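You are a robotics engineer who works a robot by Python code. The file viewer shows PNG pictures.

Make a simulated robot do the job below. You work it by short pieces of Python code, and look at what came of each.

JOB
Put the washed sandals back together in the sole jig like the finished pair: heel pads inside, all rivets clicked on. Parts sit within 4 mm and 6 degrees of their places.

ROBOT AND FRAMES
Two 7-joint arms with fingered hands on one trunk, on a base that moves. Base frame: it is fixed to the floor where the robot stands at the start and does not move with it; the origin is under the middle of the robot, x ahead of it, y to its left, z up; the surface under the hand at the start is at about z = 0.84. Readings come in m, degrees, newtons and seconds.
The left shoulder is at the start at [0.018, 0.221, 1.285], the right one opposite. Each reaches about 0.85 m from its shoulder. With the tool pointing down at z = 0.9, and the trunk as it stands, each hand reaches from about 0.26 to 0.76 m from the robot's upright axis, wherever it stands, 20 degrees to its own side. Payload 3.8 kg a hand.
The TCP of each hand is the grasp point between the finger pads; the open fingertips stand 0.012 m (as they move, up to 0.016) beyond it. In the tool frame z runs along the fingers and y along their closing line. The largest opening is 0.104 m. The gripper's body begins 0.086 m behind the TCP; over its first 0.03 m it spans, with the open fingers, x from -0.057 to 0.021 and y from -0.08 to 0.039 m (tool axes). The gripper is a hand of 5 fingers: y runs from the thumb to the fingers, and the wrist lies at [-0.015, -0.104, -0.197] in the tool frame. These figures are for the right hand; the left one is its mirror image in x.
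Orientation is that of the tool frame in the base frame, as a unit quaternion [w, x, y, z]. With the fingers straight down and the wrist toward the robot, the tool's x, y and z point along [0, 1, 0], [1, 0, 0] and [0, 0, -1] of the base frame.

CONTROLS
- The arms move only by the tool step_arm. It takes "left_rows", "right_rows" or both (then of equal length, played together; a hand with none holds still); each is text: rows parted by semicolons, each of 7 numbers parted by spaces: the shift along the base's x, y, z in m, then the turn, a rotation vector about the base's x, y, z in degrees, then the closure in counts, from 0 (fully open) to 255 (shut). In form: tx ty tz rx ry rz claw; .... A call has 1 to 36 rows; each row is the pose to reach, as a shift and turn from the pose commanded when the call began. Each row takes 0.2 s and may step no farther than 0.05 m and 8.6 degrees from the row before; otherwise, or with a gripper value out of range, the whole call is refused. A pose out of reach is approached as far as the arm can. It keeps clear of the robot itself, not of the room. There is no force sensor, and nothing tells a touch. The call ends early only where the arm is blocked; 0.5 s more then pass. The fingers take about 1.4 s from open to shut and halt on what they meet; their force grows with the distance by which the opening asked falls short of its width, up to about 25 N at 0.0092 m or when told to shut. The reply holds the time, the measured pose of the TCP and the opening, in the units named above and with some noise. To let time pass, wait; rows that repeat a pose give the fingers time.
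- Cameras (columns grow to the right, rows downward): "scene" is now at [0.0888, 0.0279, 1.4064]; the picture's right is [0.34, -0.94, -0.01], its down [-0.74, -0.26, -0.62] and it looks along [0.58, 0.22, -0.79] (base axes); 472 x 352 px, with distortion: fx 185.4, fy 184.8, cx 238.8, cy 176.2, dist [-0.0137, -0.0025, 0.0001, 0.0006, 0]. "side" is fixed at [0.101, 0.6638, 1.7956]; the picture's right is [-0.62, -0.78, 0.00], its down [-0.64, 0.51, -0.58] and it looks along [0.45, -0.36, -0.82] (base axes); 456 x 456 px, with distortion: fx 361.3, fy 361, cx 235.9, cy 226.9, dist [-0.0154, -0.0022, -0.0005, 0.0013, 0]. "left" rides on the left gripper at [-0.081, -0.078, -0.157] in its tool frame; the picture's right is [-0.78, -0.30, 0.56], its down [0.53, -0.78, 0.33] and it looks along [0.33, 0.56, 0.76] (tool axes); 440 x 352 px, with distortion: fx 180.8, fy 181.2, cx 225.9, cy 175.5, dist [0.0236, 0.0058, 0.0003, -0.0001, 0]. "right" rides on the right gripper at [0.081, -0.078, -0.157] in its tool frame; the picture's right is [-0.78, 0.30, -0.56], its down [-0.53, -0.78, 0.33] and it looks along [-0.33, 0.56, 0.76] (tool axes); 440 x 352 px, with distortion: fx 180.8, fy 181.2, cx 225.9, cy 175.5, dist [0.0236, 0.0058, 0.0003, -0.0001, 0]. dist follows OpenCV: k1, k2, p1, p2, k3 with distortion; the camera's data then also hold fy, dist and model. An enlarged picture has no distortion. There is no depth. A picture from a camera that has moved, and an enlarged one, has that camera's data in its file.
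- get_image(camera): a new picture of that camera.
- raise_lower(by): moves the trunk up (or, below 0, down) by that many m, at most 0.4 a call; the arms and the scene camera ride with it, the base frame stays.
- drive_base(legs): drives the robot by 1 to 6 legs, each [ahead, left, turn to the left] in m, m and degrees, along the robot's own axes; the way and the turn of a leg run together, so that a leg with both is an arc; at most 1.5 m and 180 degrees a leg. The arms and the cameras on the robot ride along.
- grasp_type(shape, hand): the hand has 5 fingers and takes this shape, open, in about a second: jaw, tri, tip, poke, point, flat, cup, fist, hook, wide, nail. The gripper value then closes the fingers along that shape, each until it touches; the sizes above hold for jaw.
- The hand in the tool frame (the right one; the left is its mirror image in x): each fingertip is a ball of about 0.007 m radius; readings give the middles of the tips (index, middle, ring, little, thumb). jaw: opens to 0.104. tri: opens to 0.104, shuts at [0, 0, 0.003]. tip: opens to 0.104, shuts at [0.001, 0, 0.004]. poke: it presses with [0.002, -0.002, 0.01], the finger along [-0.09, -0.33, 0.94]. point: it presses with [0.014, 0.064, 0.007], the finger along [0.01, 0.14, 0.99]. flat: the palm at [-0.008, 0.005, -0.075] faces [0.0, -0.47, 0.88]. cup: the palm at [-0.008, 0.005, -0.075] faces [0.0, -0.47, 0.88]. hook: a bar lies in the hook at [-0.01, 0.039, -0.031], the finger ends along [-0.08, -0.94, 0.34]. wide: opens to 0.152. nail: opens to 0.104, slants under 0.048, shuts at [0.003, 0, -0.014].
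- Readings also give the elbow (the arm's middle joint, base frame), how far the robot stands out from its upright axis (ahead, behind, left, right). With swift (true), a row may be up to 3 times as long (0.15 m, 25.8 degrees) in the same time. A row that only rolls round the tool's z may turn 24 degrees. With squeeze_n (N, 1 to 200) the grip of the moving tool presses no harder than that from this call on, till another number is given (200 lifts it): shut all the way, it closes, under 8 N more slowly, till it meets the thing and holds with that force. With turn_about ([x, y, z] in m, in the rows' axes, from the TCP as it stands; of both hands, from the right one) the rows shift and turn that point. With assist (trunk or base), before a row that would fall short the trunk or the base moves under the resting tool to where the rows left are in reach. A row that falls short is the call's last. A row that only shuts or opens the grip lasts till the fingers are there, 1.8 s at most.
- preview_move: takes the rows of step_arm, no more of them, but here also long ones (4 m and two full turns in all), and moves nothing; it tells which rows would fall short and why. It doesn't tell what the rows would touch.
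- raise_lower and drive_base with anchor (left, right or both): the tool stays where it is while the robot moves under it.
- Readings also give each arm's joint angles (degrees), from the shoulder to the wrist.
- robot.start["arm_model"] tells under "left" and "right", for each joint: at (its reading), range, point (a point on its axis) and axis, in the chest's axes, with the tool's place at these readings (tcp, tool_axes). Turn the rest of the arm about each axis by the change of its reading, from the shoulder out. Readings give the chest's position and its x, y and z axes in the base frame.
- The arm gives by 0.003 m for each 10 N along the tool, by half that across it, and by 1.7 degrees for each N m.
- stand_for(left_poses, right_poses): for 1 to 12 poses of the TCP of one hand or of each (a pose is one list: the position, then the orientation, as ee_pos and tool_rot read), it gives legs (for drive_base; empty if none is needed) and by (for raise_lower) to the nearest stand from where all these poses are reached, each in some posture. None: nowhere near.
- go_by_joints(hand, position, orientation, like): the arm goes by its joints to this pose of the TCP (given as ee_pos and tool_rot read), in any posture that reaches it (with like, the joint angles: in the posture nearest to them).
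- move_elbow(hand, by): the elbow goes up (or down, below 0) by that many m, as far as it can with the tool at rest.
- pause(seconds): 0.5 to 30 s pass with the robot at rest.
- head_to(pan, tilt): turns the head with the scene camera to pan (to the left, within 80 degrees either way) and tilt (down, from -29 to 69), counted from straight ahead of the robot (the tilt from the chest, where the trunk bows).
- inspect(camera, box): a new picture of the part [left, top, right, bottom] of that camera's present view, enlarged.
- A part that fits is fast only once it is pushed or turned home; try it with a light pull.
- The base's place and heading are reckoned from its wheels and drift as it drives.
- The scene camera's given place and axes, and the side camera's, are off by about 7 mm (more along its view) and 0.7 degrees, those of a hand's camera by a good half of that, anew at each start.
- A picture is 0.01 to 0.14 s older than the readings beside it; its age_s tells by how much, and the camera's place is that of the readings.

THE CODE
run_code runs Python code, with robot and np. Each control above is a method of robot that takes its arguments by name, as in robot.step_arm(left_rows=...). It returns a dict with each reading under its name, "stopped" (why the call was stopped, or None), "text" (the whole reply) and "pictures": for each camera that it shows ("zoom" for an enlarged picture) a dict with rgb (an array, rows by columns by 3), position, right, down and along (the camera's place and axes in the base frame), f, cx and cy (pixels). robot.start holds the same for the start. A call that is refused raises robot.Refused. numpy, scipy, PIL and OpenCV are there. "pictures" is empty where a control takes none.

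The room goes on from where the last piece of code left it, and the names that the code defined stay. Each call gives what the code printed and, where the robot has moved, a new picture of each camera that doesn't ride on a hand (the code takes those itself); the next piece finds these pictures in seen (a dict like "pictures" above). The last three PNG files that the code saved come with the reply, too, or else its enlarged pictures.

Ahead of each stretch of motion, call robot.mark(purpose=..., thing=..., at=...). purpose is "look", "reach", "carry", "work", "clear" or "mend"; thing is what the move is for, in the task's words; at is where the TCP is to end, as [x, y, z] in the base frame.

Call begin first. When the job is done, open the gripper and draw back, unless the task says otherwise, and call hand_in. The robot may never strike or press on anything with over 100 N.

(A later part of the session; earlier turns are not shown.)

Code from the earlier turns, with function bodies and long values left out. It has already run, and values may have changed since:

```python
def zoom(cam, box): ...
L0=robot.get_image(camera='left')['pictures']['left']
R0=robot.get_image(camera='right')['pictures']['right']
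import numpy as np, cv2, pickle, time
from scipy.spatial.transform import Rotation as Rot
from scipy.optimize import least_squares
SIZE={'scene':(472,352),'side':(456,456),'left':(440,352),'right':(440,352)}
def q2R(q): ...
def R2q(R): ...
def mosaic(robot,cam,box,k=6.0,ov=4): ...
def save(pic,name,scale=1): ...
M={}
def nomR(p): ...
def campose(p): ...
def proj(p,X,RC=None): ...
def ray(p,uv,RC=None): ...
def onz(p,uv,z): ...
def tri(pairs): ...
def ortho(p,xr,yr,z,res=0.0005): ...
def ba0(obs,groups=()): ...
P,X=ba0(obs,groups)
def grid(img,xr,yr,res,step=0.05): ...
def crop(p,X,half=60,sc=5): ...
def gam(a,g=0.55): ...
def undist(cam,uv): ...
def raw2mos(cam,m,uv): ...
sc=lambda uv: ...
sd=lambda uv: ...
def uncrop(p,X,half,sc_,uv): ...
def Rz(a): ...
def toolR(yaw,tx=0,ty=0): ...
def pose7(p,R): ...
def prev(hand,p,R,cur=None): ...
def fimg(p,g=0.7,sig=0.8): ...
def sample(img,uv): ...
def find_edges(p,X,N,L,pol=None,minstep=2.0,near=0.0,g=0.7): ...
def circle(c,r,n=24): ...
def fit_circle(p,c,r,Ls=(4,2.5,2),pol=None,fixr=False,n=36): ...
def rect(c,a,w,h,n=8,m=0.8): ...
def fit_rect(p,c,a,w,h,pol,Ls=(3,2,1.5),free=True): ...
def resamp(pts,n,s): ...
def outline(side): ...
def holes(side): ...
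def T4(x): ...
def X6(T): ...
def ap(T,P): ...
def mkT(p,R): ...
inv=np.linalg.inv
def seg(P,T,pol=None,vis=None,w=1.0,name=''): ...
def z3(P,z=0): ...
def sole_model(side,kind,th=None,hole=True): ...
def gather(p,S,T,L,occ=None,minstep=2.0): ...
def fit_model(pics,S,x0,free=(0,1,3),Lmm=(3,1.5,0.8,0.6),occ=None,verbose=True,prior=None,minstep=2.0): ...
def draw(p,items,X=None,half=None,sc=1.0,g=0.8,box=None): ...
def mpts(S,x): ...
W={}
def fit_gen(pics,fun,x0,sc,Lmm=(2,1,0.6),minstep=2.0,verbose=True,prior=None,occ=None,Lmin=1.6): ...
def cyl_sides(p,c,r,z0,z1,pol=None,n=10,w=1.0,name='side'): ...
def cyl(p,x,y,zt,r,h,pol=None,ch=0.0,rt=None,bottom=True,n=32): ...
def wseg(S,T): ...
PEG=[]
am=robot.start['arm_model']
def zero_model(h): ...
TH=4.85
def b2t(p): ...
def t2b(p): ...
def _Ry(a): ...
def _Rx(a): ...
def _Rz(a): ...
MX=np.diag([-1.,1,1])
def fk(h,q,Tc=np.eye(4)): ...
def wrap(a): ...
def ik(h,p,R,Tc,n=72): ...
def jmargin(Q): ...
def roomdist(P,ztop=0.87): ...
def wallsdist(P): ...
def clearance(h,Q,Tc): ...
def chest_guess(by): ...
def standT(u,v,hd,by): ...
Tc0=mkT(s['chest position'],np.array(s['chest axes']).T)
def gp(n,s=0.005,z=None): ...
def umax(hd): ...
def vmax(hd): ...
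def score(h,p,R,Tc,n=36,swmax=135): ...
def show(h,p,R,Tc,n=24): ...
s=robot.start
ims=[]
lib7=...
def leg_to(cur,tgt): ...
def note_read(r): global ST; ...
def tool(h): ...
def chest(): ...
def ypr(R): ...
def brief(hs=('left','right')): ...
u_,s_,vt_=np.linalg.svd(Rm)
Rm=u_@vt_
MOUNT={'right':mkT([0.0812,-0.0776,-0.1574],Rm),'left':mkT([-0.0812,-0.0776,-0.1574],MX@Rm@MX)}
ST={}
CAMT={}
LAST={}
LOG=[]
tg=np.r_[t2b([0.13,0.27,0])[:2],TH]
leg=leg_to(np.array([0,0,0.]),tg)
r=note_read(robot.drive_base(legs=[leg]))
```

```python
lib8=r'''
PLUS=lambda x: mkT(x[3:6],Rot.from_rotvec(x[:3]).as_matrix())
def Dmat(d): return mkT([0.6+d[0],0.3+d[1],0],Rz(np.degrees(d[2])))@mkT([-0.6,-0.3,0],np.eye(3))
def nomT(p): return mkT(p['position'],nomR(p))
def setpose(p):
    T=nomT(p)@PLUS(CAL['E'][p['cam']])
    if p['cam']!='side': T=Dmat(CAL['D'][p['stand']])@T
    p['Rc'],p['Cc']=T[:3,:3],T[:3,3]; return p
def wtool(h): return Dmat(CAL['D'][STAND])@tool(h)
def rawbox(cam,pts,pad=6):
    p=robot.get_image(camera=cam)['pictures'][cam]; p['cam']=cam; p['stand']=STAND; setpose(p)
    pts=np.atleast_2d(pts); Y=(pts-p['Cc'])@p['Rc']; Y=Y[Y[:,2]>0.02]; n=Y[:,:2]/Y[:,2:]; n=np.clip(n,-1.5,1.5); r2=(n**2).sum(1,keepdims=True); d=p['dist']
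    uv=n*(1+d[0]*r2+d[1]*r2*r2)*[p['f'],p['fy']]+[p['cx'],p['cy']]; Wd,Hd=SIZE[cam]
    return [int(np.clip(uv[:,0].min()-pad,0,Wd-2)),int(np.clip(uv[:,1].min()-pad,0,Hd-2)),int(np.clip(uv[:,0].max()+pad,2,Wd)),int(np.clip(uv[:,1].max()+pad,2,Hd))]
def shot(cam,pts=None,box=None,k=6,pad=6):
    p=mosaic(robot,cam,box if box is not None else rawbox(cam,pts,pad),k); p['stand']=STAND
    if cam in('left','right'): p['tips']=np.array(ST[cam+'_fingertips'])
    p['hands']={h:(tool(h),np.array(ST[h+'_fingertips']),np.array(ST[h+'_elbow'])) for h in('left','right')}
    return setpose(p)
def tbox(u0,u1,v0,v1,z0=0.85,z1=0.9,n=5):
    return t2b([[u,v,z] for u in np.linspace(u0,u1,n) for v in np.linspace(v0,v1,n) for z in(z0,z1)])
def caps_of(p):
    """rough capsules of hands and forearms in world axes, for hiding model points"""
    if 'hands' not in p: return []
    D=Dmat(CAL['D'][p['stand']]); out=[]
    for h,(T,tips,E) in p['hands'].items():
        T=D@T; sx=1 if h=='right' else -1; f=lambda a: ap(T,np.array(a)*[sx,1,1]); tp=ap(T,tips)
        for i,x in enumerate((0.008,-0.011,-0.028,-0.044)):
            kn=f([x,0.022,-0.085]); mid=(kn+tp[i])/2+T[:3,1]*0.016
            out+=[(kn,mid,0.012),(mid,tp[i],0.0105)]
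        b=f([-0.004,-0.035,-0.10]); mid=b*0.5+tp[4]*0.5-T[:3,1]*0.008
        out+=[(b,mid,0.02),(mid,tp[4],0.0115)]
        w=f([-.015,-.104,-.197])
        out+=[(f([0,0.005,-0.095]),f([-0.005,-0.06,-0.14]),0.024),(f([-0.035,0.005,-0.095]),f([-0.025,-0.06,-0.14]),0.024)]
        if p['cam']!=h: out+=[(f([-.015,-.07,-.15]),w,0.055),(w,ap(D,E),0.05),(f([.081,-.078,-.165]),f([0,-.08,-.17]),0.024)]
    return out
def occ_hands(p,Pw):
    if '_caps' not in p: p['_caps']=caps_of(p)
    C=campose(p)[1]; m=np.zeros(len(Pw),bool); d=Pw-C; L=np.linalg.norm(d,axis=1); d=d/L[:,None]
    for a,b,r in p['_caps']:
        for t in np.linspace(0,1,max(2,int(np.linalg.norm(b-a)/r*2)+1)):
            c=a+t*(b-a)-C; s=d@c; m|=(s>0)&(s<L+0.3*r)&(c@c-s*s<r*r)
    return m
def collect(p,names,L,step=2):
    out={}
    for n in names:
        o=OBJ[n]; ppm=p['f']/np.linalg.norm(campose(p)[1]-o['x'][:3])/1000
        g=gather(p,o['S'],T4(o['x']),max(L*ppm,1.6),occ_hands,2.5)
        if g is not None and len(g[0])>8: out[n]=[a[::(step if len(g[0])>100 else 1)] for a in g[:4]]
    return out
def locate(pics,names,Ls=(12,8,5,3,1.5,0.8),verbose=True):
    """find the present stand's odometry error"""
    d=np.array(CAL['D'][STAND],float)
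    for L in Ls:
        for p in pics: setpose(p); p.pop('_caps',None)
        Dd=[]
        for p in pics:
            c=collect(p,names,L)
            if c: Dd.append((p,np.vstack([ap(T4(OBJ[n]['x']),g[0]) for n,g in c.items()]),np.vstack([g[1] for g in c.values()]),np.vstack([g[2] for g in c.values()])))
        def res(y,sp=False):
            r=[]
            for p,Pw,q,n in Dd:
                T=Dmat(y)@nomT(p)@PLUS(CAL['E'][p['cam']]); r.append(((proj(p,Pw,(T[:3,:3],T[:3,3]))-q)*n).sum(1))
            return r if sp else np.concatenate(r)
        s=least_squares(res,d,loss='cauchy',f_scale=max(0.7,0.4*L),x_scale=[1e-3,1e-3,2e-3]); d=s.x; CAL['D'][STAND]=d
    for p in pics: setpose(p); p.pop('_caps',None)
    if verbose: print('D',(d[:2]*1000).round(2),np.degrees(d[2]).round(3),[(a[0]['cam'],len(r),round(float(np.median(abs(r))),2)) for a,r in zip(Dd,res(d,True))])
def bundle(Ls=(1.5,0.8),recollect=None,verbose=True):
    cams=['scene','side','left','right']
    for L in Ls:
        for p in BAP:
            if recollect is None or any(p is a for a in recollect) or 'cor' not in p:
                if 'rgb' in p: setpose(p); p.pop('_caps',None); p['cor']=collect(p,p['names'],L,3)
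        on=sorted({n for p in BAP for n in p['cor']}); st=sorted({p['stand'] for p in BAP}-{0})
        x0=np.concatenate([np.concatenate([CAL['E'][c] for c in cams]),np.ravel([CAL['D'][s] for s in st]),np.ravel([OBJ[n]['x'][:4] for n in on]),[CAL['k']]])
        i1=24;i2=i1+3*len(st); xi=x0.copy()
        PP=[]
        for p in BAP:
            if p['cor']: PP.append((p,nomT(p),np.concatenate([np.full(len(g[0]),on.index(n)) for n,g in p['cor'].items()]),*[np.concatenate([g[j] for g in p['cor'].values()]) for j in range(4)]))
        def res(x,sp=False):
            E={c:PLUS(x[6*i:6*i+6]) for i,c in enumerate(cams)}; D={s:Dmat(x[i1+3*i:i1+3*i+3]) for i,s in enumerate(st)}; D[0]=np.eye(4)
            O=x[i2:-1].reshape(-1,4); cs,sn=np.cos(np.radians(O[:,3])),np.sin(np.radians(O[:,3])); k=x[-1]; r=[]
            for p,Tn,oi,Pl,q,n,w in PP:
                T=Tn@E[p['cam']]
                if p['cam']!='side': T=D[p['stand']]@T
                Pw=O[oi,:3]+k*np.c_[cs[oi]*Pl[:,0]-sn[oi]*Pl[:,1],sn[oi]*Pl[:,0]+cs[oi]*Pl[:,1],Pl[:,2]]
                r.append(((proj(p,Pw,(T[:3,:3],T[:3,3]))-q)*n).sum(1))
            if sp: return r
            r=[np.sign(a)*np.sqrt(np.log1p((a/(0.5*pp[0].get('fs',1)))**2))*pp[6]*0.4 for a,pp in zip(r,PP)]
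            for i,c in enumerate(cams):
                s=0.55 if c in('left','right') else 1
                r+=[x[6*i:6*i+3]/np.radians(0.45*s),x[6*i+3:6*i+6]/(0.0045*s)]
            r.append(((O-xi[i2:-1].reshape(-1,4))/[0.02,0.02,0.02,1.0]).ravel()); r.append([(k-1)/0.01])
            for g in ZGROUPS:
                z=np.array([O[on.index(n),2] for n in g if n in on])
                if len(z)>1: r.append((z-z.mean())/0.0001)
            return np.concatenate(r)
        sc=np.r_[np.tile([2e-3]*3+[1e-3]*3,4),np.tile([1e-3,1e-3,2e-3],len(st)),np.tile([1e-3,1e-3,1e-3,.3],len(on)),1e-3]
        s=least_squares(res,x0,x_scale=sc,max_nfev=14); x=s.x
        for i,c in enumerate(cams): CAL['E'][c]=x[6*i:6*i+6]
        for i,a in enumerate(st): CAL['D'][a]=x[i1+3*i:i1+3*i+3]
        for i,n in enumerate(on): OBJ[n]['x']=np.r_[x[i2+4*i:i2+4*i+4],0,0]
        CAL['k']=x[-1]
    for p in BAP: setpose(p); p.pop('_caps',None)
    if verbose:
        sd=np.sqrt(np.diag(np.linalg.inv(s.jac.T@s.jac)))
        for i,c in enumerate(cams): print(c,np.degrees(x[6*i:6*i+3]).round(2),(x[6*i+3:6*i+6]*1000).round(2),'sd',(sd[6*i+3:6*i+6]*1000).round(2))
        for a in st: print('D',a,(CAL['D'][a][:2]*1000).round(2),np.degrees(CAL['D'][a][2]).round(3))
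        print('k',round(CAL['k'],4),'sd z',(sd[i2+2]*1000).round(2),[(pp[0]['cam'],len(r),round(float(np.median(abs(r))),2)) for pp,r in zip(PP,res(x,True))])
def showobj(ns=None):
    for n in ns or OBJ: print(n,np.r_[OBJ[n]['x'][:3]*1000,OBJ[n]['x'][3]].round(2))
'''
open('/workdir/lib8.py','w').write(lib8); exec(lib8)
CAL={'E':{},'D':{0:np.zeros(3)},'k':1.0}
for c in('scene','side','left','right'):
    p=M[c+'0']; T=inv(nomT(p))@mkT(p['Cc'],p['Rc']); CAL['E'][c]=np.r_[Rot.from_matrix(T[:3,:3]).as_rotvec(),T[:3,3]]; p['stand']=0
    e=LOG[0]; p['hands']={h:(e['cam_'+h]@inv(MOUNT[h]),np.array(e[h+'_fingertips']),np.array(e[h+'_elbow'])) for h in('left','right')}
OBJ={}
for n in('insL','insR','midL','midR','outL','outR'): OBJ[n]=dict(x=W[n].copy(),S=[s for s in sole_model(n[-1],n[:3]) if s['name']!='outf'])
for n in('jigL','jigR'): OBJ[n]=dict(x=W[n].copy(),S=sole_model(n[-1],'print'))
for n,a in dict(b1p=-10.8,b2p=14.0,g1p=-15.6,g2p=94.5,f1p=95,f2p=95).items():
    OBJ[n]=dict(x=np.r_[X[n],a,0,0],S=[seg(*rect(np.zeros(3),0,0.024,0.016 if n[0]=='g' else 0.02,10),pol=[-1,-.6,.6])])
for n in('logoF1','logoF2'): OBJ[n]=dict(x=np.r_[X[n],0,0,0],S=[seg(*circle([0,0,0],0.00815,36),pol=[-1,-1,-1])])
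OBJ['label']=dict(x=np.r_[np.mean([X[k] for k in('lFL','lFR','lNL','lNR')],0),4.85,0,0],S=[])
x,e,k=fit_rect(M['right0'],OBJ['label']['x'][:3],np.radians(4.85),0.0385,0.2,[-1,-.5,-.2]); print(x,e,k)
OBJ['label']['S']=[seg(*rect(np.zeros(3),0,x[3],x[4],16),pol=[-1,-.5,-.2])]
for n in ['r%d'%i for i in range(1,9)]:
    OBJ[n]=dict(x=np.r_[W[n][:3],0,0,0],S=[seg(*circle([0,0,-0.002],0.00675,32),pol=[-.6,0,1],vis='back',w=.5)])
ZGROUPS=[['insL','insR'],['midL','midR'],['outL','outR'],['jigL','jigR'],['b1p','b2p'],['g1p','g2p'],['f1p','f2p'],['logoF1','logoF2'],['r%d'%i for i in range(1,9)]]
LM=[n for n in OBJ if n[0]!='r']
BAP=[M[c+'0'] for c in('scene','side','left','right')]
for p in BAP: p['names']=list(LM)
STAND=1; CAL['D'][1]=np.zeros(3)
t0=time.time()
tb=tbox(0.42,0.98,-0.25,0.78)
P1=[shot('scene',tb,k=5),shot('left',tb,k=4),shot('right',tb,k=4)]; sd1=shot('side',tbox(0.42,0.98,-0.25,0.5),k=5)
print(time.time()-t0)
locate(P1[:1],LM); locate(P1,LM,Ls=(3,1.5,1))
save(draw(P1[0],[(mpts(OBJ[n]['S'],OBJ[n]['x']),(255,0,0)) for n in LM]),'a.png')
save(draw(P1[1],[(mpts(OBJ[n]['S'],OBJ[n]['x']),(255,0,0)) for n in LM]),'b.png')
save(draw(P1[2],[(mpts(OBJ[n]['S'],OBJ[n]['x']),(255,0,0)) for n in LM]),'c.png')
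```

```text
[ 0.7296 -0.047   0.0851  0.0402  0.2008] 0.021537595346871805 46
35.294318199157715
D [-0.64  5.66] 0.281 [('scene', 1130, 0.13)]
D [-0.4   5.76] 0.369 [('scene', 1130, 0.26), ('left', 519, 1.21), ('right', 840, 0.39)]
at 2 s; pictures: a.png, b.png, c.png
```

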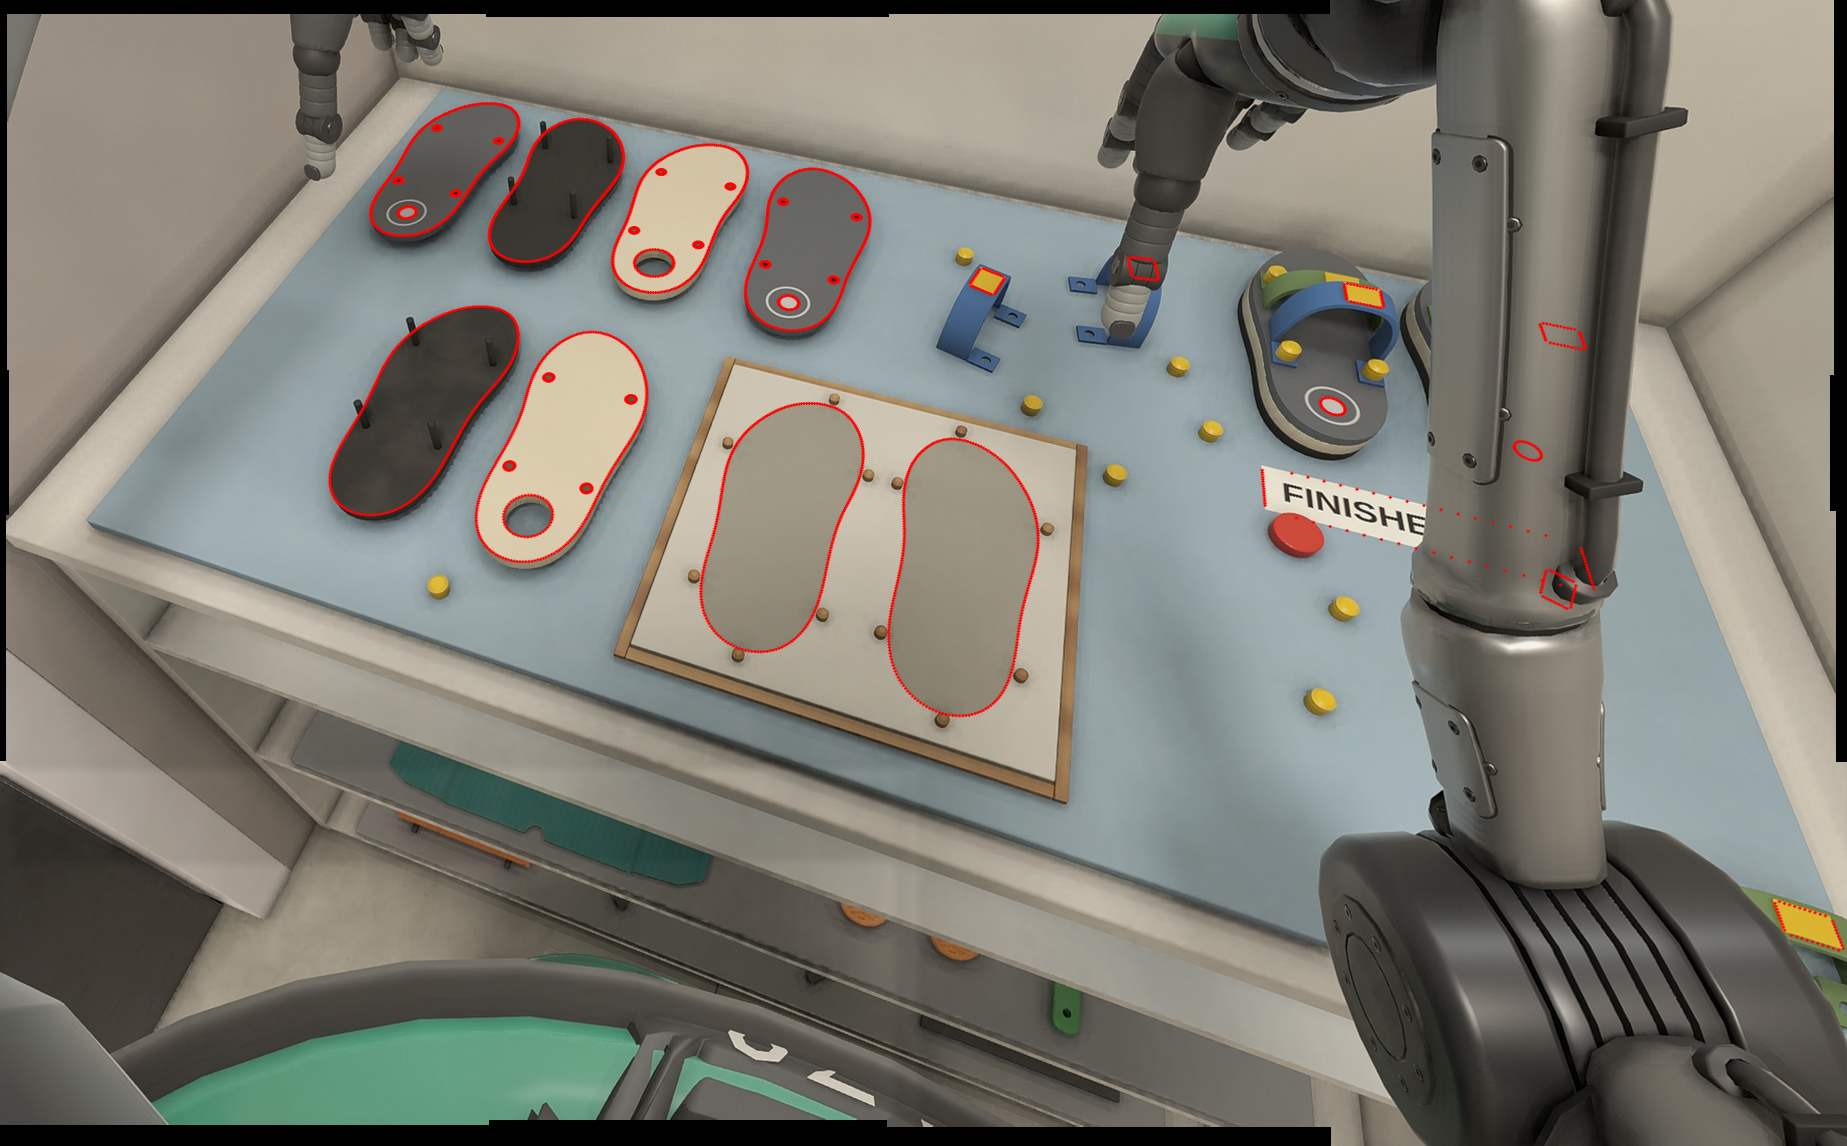

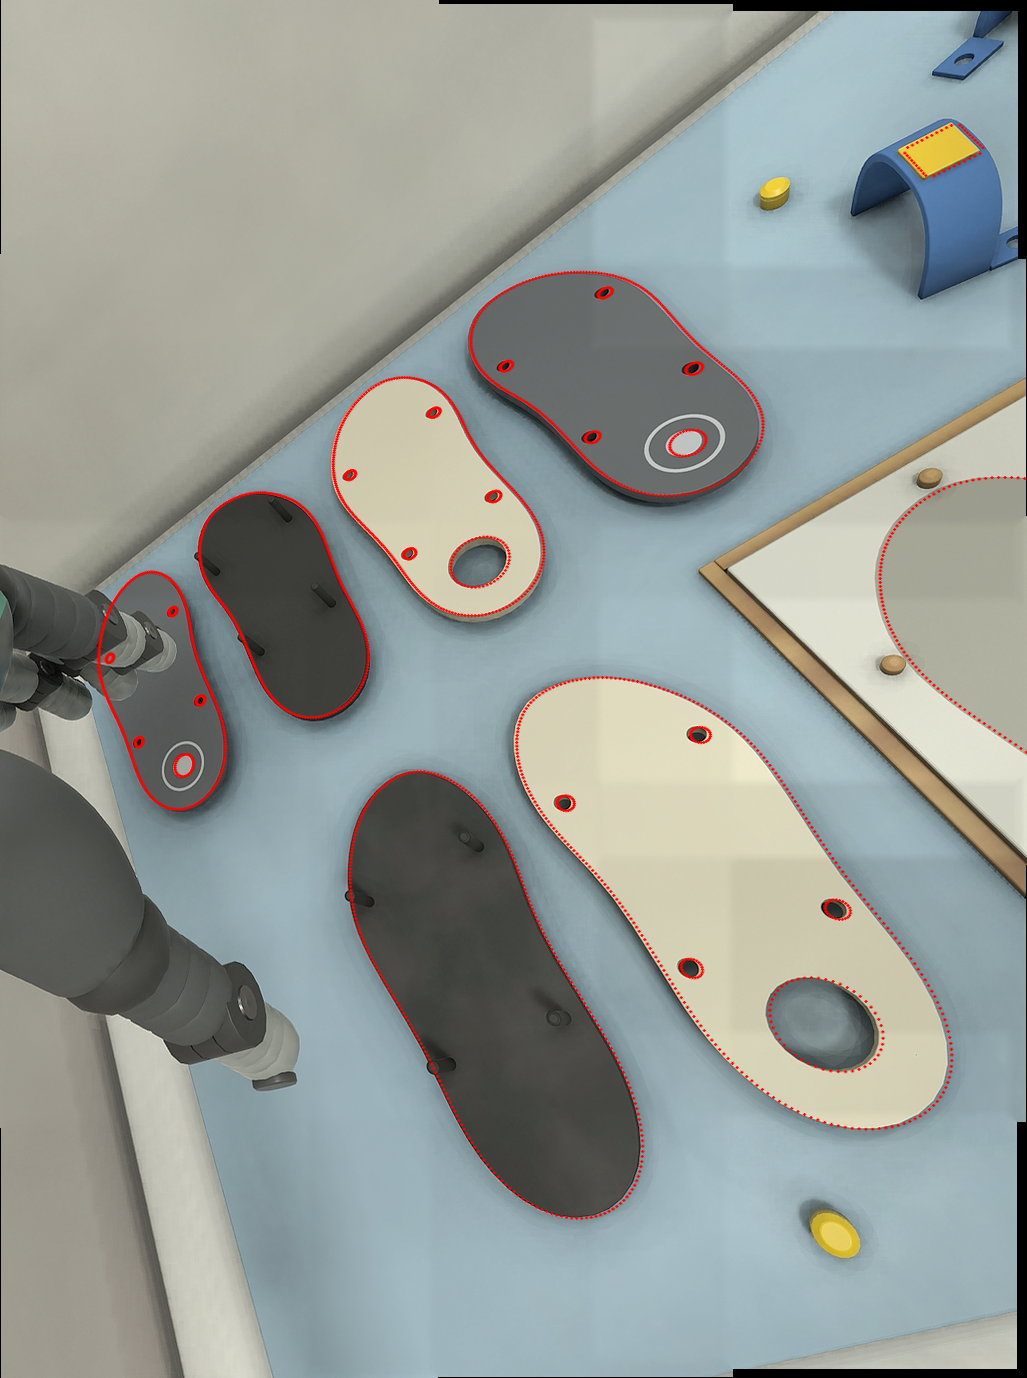

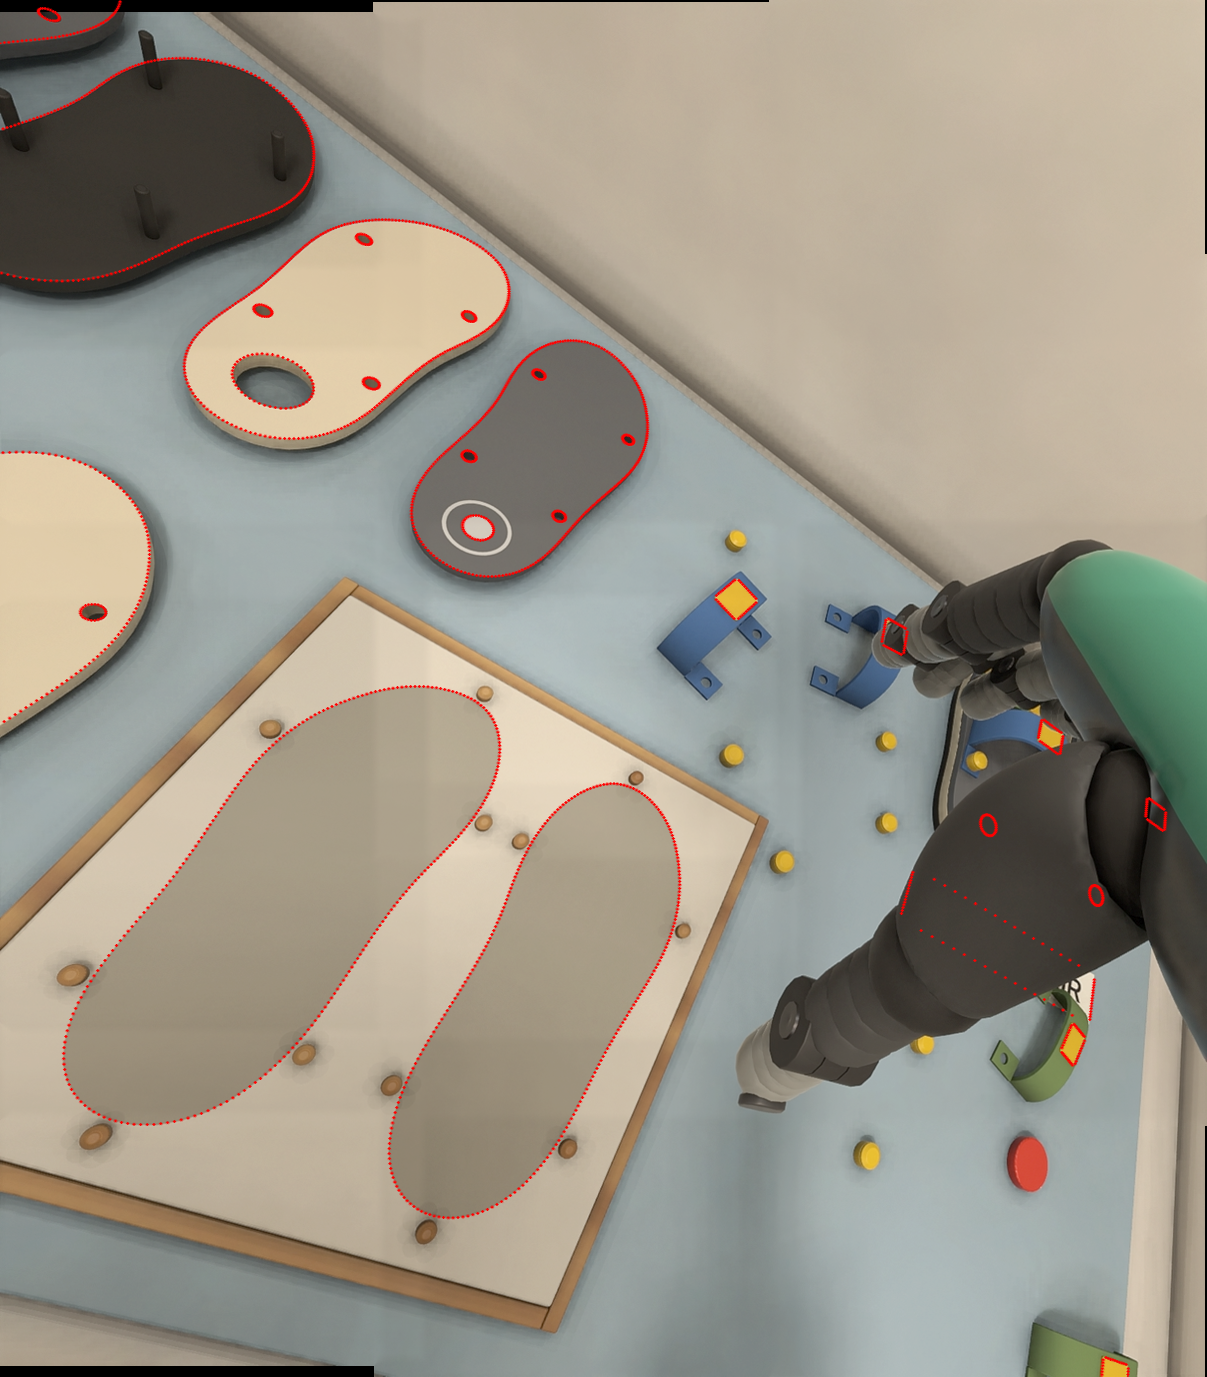

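```python
lib9=r'''
def chainT(p):
    T=nomT(p)@PLUS(CAL['E'][p['cam']])
    return T if p['cam']=='side' else Dmat(CAL['D'][p['stand']])@T
def setpose(p):
    T=chainT(p)@PLUS(p.get('dT',np.zeros(6)))
    p['Rc'],p['Cc']=T[:3,:3],T[:3,3]; return p
def camT(p): return mkT(p['Cc'],p['Rc'])
PRI=np.r_[[np.radians(0.08)]*3,[0.0007]*3]
def pnp(p,names,Ls=(4,2,1,0.6),verbose=True,pri=1.0):
    y=np.array(p.get('dT',np.zeros(6)),float); T0=chainT(p)
    for L in Ls:
        setpose(p); c=collect(p,names,L,1)
        if not c: print('pnp: nothing seen'); return p
        Pw=np.vstack([ap(T4(OBJ[n]['x']),g[0]*CAL['k']) for n,g in c.items()]); q,nn,w=[np.concatenate([g[j] for g in c.values()]) for j in(1,2,3)]
        ppm=p['f']/np.median(np.linalg.norm(Pw-p['Cc'],axis=1))/1000; fs=max(0.5,0.15*L*ppm)
        def res(y,sp=False):
            T=T0@PLUS(y); a=((proj(p,Pw,(T[:3,:3],T[:3,3]))-q)*nn).sum(1)
            return a if sp else np.r_[np.sign(a)*np.sqrt(np.log1p((a/fs)**2))*w*0.4,y/(PRI*pri)]
        y=least_squares(res,y,x_scale=PRI).x; p['dT']=y
    setpose(p); a=res(y,True)
    if verbose: print('pnp',p['cam'],np.degrees(y[:3]).round(2),(T0[:3,:3]@y[3:]*1000).round(2),'n',len(a),'in',(abs(a)<1).sum(),'med %.2f'%np.median(abs(a)))
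    return p
def bundle(Ls=(1.0,),recollect=None,verbose=True):
    from scipy.sparse import lil_matrix
    cams=['scene','side','left','right']
    for L in Ls:
        for p in BAP:
            if 'cor' not in p or ((recollect is None or any(p is a for a in recollect)) and not p.get('frozen')):
                setpose(p); p.pop('_caps',None); p['cor']=collect(p,p['names'],L,3)
        PP=[]; on=sorted({n for p in BAP for n in p['cor']}); st=sorted({p['stand'] for p in BAP if p['cam']!='side'}-{0})
        for p in BAP:
            if p['cor']: PP.append((p,nomT(p),np.concatenate([np.full(len(g[0]),on.index(n)) for n,g in p['cor'].items()]),*[np.concatenate([g[j] for g in p['cor'].values()]) for j in range(4)]))
        x0=np.concatenate([np.concatenate([CAL['E'][c] for c in cams]),np.ravel([CAL['D'][s] for s in st]),np.ravel([OBJ[n]['x'][:4] for n in on]),[CAL['k']],np.ravel([a[0].get('dT',np.zeros(6)) for a in PP])])
        i1=24;i2=i1+3*len(st);i3=i2+4*len(on); xi=x0.copy()
        def pic(x,j):
            p,Tn,oi,Pl,q,n,w=PP[j]; c=cams.index(p['cam']); O=x[i2:i3].reshape(-1,4); cs,sn=np.cos(np.radians(O[:,3])),np.sin(np.radians(O[:,3]))
            T=Tn@PLUS(x[6*c:6*c+6])@PLUS(x[i3+1+6*j:i3+7+6*j])
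            if p['cam']!='side' and p['stand']: i=st.index(p['stand']); T=Dmat(x[i1+3*i:i1+3*i+3])@T
            Pw=O[oi,:3]+x[i3]*np.c_[cs[oi]*Pl[:,0]-sn[oi]*Pl[:,1],sn[oi]*Pl[:,0]+cs[oi]*Pl[:,1],Pl[:,2]]
            return ((proj(p,Pw,(T[:3,:3],T[:3,3]))-q)*n).sum(1)
        def pri(x):
            r=[]; O=x[i2:i3].reshape(-1,4)
            for i,c in enumerate(cams):
                s=0.55 if c in('left','right') else 1
                r+=[x[6*i:6*i+3]/np.radians(0.45*s),x[6*i+3:6*i+6]/(0.0045*s)]
            for c,(m,sd_) in EPRIOR.items(): i=cams.index(c); r.append(sd_@(x[6*i:6*i+6]-m))
            r.append(((O-xi[i2:i3].reshape(-1,4))/[0.02,0.02,0.02,1.0]).ravel()); r.append([(x[i3]-1)/0.01])
            for j,a in enumerate(PP): r.append(x[i3+1+6*j:i3+7+6*j]/PRI*{'side':50,'scene':1.5}.get(a[0]['cam'],1))
            for g in ZGROUPS:
                z=np.array([O[on.index(n),2] for n in g if n in on])
                if len(z)>1: r.append((z-z.mean())/0.0001)
            return np.concatenate(r)
        sc=np.r_[np.tile([2e-3]*3+[1e-3]*3,4),np.tile([1e-3,1e-3,2e-3],len(st)),np.tile([1e-3,1e-3,1e-3,.3],len(on)),1e-3,np.tile(PRI,len(PP))]
        def jac(f,x,idx):
            r0=f(x); J=np.zeros((len(r0),len(idx)))
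            for a,i in enumerate(idx):
                y=x.copy(); y[i]+=sc[i]*1e-3; J[:,a]=(f(y)-r0)*1e3
            return r0,J
        x=x0.copy(); Js=None
        for it in range(12):
            if it%4==0:
                Js=[]
                for j,a in enumerate(PP):
                    p=a[0]; c=cams.index(p['cam']); idx=list(range(6*c,6*c+6))+[i3]+list(range(i3+1+6*j,i3+7+6*j))+[i2+4*o+b for o in np.unique(a[2]) for b in range(4)]
                    if p['cam']!='side' and p['stand']: i=st.index(p['stand']); idx+=list(range(i1+3*i,i1+3*i+3))
                    Js.append((np.array(idx),jac(lambda y:pic(y,j),x,idx)[1]))
                Jp=jac(pri,x,range(len(x)))[1]
            H=Jp.T@Jp; g=Jp.T@pri(x)
            for j,a in enumerate(PP):
                r=pic(x,j); fs=0.5*a[0].get('fs',1); w=(a[6]*0.4/fs)**2/(1+(r/fs)**2); idx,J=Js[j]
                H[np.ix_(idx,idx)]+=J.T@(J*w[:,None]); g[idx]+=J.T@(w*r)
            x-=np.linalg.solve(H,g)*sc
        for i,c in enumerate(cams): CAL['E'][c]=x[6*i:6*i+6]
        for i,a in enumerate(st): CAL['D'][a]=x[i1+3*i:i1+3*i+3]
        for i,n in enumerate(on): OBJ[n]['x']=np.r_[x[i2+4*i:i2+4*i+4],0,0]
        for j,a in enumerate(PP): a[0]['dT']=x[i3+1+6*j:i3+7+6*j]
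        CAL['k']=x[i3]
    for p in BAP: setpose(p); p.pop('_caps',None)
    if verbose:
        sd=np.sqrt(np.diag(np.linalg.inv(H)))*sc
        for i,c in enumerate(cams): print(c,np.degrees(x[6*i:6*i+3]).round(2),(x[6*i+3:6*i+6]*1000).round(2),'sd',(sd[6*i+3:6*i+6]*1000).round(2))
        for a in st: print('D',a,(CAL['D'][a][:2]*1000).round(2),np.degrees(CAL['D'][a][2]).round(3))
        print('k',round(CAL['k'],4),'sd z',(sd[i2+2]*1000).round(2))
        for j,a in enumerate(PP): p=a[0]; print(' ',p['cam'],p['stand'],np.degrees(p['dT'][:3]).round(2),(p['Rc']@p['dT'][3:]*1000).round(2),len(a[2]),'%.2f'%np.median(abs(pic(x,j))))
'''
open('/workdir/lib9.py','w').write(lib9); exec(lib9)
EPRIOR={}
locate(P1[:1],LM,Ls=(2,1))
for p in P1: pnp(p,LM); p['names']=list(LM)
sd1['names']=list(LM)
BAP+=P1+[sd1]
t0=time.time(); bundle(Ls=(1,0.7)); print(time.time()-t0); showobj(LM)
```

```text
D [-0.64  5.66] 0.281 [('scene', 1130, 0.13)]
pnp scene [-0.03 -0.    0.  ] [0.29 0.08 0.34] n 2196 in 2193 med 0.12
pnp left [-0.03 -0.03  0.04] [-0.55 -1.54 -0.46] n 1702 in 1695 med 0.13
pnp right [ 0.09 -0.02 -0.08] [-0.04 -0.04  0.22] n 1498 in 1497 med 0.18
scene [0.14 0.21 0.45] [-1.37 -5.78 -3.68] sd [1.68 1.69 1.85]
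side [ 0.38 -0.18 -0.01] [-0.89 -2.55 -0.67] sd [2.08 1.72 3.08]
left [ 0.33 -0.32 -0.18] [ 1.07  1.14 -3.23] sd [1.52 1.52 1.53]
right [0.4  0.04 0.24] [-2.31 -0.54  3.87] sd [1.6  1.57 1.57]
D 1 [-0.35  5.25] 0.321
k 1.0018 sd z 2.19
  scene 0 [-0.    0.   -0.01] [-0.06 -0.13  0.08] 1054 0.11
  side 0 [0. 0. 0.] [ 0. -0.  0.] 1010 0.13
  left 0 [ 0.06 -0.05 -0.04] [-0.13  0.3  -0.3 ] 638 0.12
  right 0 [-0.02  0.02  0.04] [ 0.22  0.01 -0.46] 460 0.11
  scene 1 [ 0.   -0.    0.01] [ 0.07  0.16 -0.01] 776 0.10
  left 1 [-0.03  0.02  0.03] [-0.07 -0.41  0.42] 653 0.13
  right 1 [ 0.06 -0.01 -0.02] [-0.08  0.05  0.13] 612 0.12
  side 1 [-0. -0. -0.] [-0.  0. -0.] 505 0.12
4.821673393249512
insL [757.15 777.86 866.03   4.88]
insR [785.77 425.05 866.04   4.84]
midL [778.79 544.97 867.92   4.82]
midR [510.65 523.46 867.96   4.87]
outL [500.88 639.57 865.71   4.8 ]
outR [771.27 661.33 865.68   4.94]
jigL [519.28 360.97 856.63   4.79]
jigR [529.77 235.89 856.69   4.87]
b1p [797.28 279.32 900.99 -10.73]
b2p [861.03 169.15 900.98  14.08]
g1p [ 683.85 -101.35  881.12  -15.53]
g2p [ 517.   -186.69  881.15   94.5 ]
f1p [860.52  27.09 927.47  94.99]
f2p [871.13 -97.96 927.49  95.18]
logoF1 [795.71  20.99 875.03   0.  ]
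logoF2 [ 806.18 -103.14  875.03   -0.  ]
label [731.17 -47.05 848.42   4.79]
at 2 s; pictures: none, as the robot has not moved
```

```python
lib10=r'''
def slerpR(A,B,t): return Rot.from_rotvec(Rot.from_matrix(B@A.T).as_rotvec()*t).as_matrix()@A
def wp(p,R=None,claw=None,v=0.2,r=0.03): return dict(p=np.array(p,float),R=R,claw=claw,v=v,r=r)
def dense(T0,c0,wps):
    P=[T0[:3,3]];Rs=[T0[:3,:3]];C=[c0];V=[];rr=[]
    for w in wps:
        P.append(w['p']);Rs.append(Rs[-1] if w['R'] is None else w['R']);C.append(C[-1] if w['claw'] is None else w['claw']);V.append(w['v']);rr.append(w['r'])
    n=len(wps); L=[max(np.linalg.norm(P[i+1]-P[i]),1e-9) for i in range(n)]
    def at(i,t): return P[i]+(P[i+1]-P[i])*t,slerpR(Rs[i],Rs[i+1],t),C[i]+(C[i+1]-C[i])*t,V[i]
    out=[]
    for i in range(n):
        a=min(rr[i-1]/L[i],0.5) if i>0 else 0; b=min(rr[i]/L[i],0.5) if i<n-1 else 0
        for t in np.linspace(a,1-b,40): out.append(at(i,t))
        if i<n-1:
            A,B,Cc=at(i,1-b),at(i,1),at(i+1,min(rr[i]/L[i+1],0.5))
            for t in np.linspace(0,1,22)[1:-1]:
                bz=lambda k:(1-t)**2*A[k]+2*t*(1-t)*B[k]+t*t*Cc[k]
                out.append((bz(0),slerpR(slerpR(A[1],B[1],t),slerpR(B[1],Cc[1],t),t),bz(2),1/((1-t)/A[3]+t/Cc[3])))
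    return out
def cost(D,wmax=7.6):
    c=[0]
    for a,b in zip(D,D[1:]): c.append(c[-1]+max(np.linalg.norm(b[0]-a[0])/(0.2*b[3]),np.degrees(Rot.from_matrix(b[1]@a[1].T).magnitude())/wmax,abs(b[2]-a[2])/34,1e-9))
    return np.array(c)
def profile(N,ramp):
    t=np.linspace(0,N,N*50+1); v=np.clip(np.minimum(t,N-t)/ramp,0,1); v=v*v*(3-2*v); s=np.r_[0,np.cumsum((v[1:]+v[:-1])/2)]; return (s/s[-1])[50::50]
def cur(h):
    """the tool's pose in world axes, with the last fix from its own camera"""
    return FIX.get(h,np.eye(4))@wtool(h)
def plan(moves,T0s=None):
    Ds={h:dense((T0s or {}).get(h,cur(h)),CLAW[h],w) for h,w in moves.items()}; cs={h:cost(D) for h,D in Ds.items()}
    C=max(c[-1] for c in cs.values()); ramp=min(2.0,max(C,0.5)); N=max(2,int(np.ceil(C+ramp))); s=profile(N,min(ramp,N/2)); out={}
    for h,D in Ds.items():
        c=cs[h]; rows=[]
        for x in s*c[-1]:
            i=min(max(np.searchsorted(c,x),1),len(c)-1); t=np.clip((x-c[i-1])/(c[i]-c[i-1]),0,1); a,b=D[i-1],D[i]
            rows.append((a[0]+(b[0]-a[0])*t,slerpR(a[1],b[1],t),a[2]+(b[2]-a[2])*t))
        out[h]=(D[0],rows)
    return out
def rowtext(start,rows):
    Rd=Dmat(CAL['D'][STAND])[:3,:3].T; out=[]; last=np.zeros(3)
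    for p,R,c in rows:
        rv=Rot.from_matrix(R@start[1].T).as_rotvec(degrees=True); m=np.linalg.norm(rv)
        if m>90:
            alt=rv*(m-360)/m
            if np.linalg.norm(alt-last)<np.linalg.norm(rv-last): rv=alt
        last=rv
        out.append(' '.join(['%.5f'%v for v in Rd@(p-start[0])]+['%.3f'%v for v in Rd@rv]+['%d'%round(c)]))
    return '; '.join(out)
def preview(moves):
    pl=plan(moves); t=robot.preview_move(**{h+'_rows':rowtext(*a) for h,a in pl.items()})['text']
    print(len(list(pl.values())[0][1]),'rows:',t.split('\n')[0][:600]); return t.startswith('every row')
def go(moves,hold=0,check=True,quiet=False,**kw):
    pl=plan(moves)
    for h in pl: pl[h]=(pl[h][0],pl[h][1]+[pl[h][1][-1]]*hold)
    args={h+'_rows':rowtext(*a) for h,a in pl.items()}
    if check:
        t=robot.preview_move(**args)['text']
        if not t.startswith('every row'): print(t); raise RuntimeError('not in reach')
    r=note_read(robot.step_arm(**args,**kw))
    for h in pl:
        CLAW[h]=round(pl[h][1][-1][2]); T=cur(h); p,R,_=pl[h][1][-1]
        if not quiet: print(h,len(pl[h][1]),'rows; off',((T[:3,3]-p)*1000).round(1),Rot.from_matrix(T[:3,:3]@R.T).as_rotvec(degrees=True).round(2))
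    if not quiet: brief(tuple(pl))
    return r
def grip(h,claw,n=1,**kw):
    r=note_read(robot.step_arm(**{h+'_rows':'; '.join(['0 0 0 0 0 0 %d'%claw]*n)},**kw)); CLAW[h]=claw
    print(h,'w %.1f'%(ST[h+'_grip_width']*1000),(np.array(ST[h+'_fingertips'])*1000).round(1).tolist()); return r
def cw(w): return int(round(255*(1-w/0.104)))
def mark(purpose,thing,at): robot.mark(purpose=purpose,thing=thing,at=[round(float(v),4) for v in ap(inv(Dmat(CAL['D'][STAND])),np.array(at,float))])
def fix(h,p):
    """take the hand's true pose from its camera's picture"""
    Tt=camT(p)@inv(MOUNT[h]@PLUS(CAL['E'][h])); FIX[h]=Tt@inv(wtool(h)); return Tt
def wchest(): return Dmat(CAL['D'][STAND])@chest()
def ox(n,l): return ap(T4(OBJ[n]['x']),l)
'''
open('/workdir/lib10.py','w').write(lib10); exec(lib10)
CLAW={'left':0,'right':0}; FIX={}
g=ox('outL',[0.015,0.0005,0]); Rg=toolR(OBJ['outL']['x'][3]-90)
mark('reach','left outsole',g)
r=note_read(robot.grasp_type(shape='tri',hand='left')); print(ST['left_fingertips'],ST['left_grip_width'])
mv={'left':[wp([g[0]+0.005,g[1],0.995],toolR(-55),cw(0.098))]}
go(mv); print(ST['left_fingertips'])
```

```text
[[-0.0081, 0.0575, 0.0035], [0.0089, 0.0587, 0.0038], [0.0256, -0.0072, -0.0532], [0.0371, -0.0095, -0.0559], [0.0009, -0.0586, 0.0025]] 0.1021
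left 10 rows; off [ 2.3  1.5 -1.3] [-0.15 -0.27 -0.15]
left p [525.3 638.  993.7] ypr [-55.47  -0.28   0.14] w 94.8 tri q [ 14.  41.   7.  99.  73. -92. -52.] E [0.229 0.676 1.081] cl 0.068
t 5.8 base [0.1097, 0.2693, 4.3] chest [0.088, 0.2697, 1.2864] out [0.554, 0.379, 0.482, 0.334]
[[-0.0088, 0.0557, 0.004], [0.0082, 0.0576, 0.0043], [0.0244, -0.0071, -0.055], [0.0369, -0.0084, -0.0625], [-0.0007, -0.0566, 0.0015]]
at 6 s; pictures: scene, side
```

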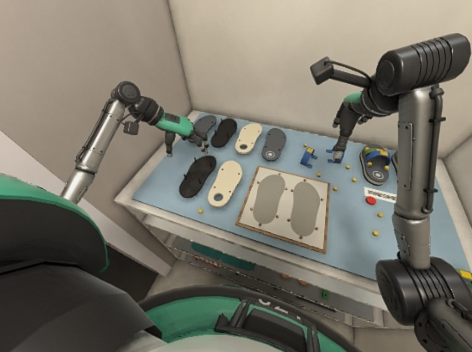

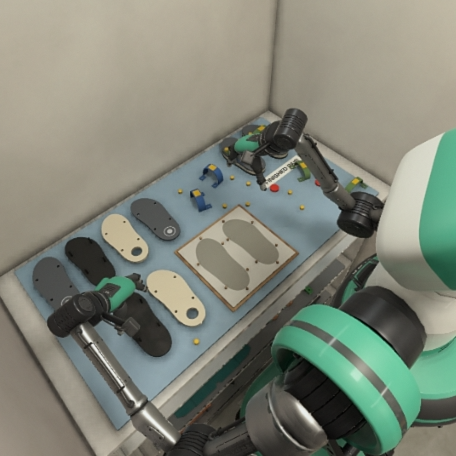

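```python
def swivel(h,q=None,Tc=None):
    q=np.array(ST[h+'_joint angles']) if q is None else q
    f=fk('left',q); w=f['W']-f['S']; w/=np.linalg.norm(w); e=f['E']-f['S']; e-=w*(e@w); b=np.array([0,0,-1.]); b-=w*(b@w); b/=np.linalg.norm(b)
    return np.degrees(np.arctan2(e@np.cross(w,b),e@b))
print('swivel',swivel('left'))
p=shot('left',tbox(0.45,0.95,0.15,0.76),k=4); pnp(p,LM); p['names']=list(LM); BAP.append(p); fix('left',p)
mv={'left':[wp([g[0],g[1],0.94],Rg,cw(0.096),r=0.02),wp([g[0],g[1],0.905],Rg,v=0.12)]}
go(mv); print(ST['left_fingertips'],'swivel',swivel('left'))
pl_=shot('left',box=[100,30,440,352],k=5); pnp(pl_,LM); pl_['names']=list(LM); BAP.append(pl_); fix('left',pl_)
def handpts(h): 
    T=cur(h); return ap(T,np.array(ST[h+'_fingertips']))
ps_=shot('scene',np.vstack([tbox(0.45,0.72,0.25,0.68)]),k=6); pnp(ps_,LM); ps_['names']=list(LM); BAP.append(ps_)
pr_=shot('right',np.vstack([tbox(0.45,0.72,0.25,0.68)]),k=6); pnp(pr_,LM)
def ball(p,c,r,n=40):
    v=c-campose(p)[1]; v/=np.linalg.norm(v); e1=np.cross(v,[0,0,1]); e1/=np.linalg.norm(e1); e2=np.cross(v,e1); a=np.linspace(0,2*np.pi,n,endpoint=False)[:,None]
    return c+r*(np.cos(a)*e1+np.sin(a)*e2)
def tipits(p,h,idx=(0,1,4)): return [(ball(p,t,0.007),(255,0,0)) for t in handpts(h)[list(idx)]]
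save(draw(pl_,tipits(pl_,'left')),'a.png'); save(draw(ps_,tipits(ps_,'left'),X=cur('left')[:3,3],half=220,sc=2.5),'b.png')
```

```text
swivel 37.75123242550749
pnp left [-0.   -0.02  0.03] [-3.13  4.49  0.6 ] n 1589 in 1587 med 0.13
left 8 rows; off [ 0.3 -2.8  1.5] [0.09 0.18 0.05]
left p [521.3 629.2 905.9] ypr [-85.45   0.08  -0.2 ] w 93.2 tri q [ 22.  39.  -7.  79.  76. -97. -86.] E [0.26  0.663 1.081] cl 0.072
t 7.8 base [0.1097, 0.2693, 4.3] chest [0.0879, 0.2697, 1.2864] out [0.554, 0.379, 0.482, 0.334]
[[-0.0092, 0.0555, 0.0037], [0.0087, 0.0565, 0.0041], [0.0244, -0.0071, -0.055], [0.0369, -0.0084, -0.0625], [-0.0007, -0.0566, 0.0015]] swivel 41.3621915357285
pnp left [-0.13  0.12 -0.07] [-1.01 -0.02 -0.45] n 395 in 311 med 0.39
pnp scene [-0.06 -0.01  0.03] [0.49 0.14 0.79] n 1348 in 1348 med 0.13
pnp right [-0.05  0.07  0.03] [-0.25  0.16  0.37] n 1312 in 1304 med 0.19
at 8 s; pictures: scene, side, a.png, b.png
```

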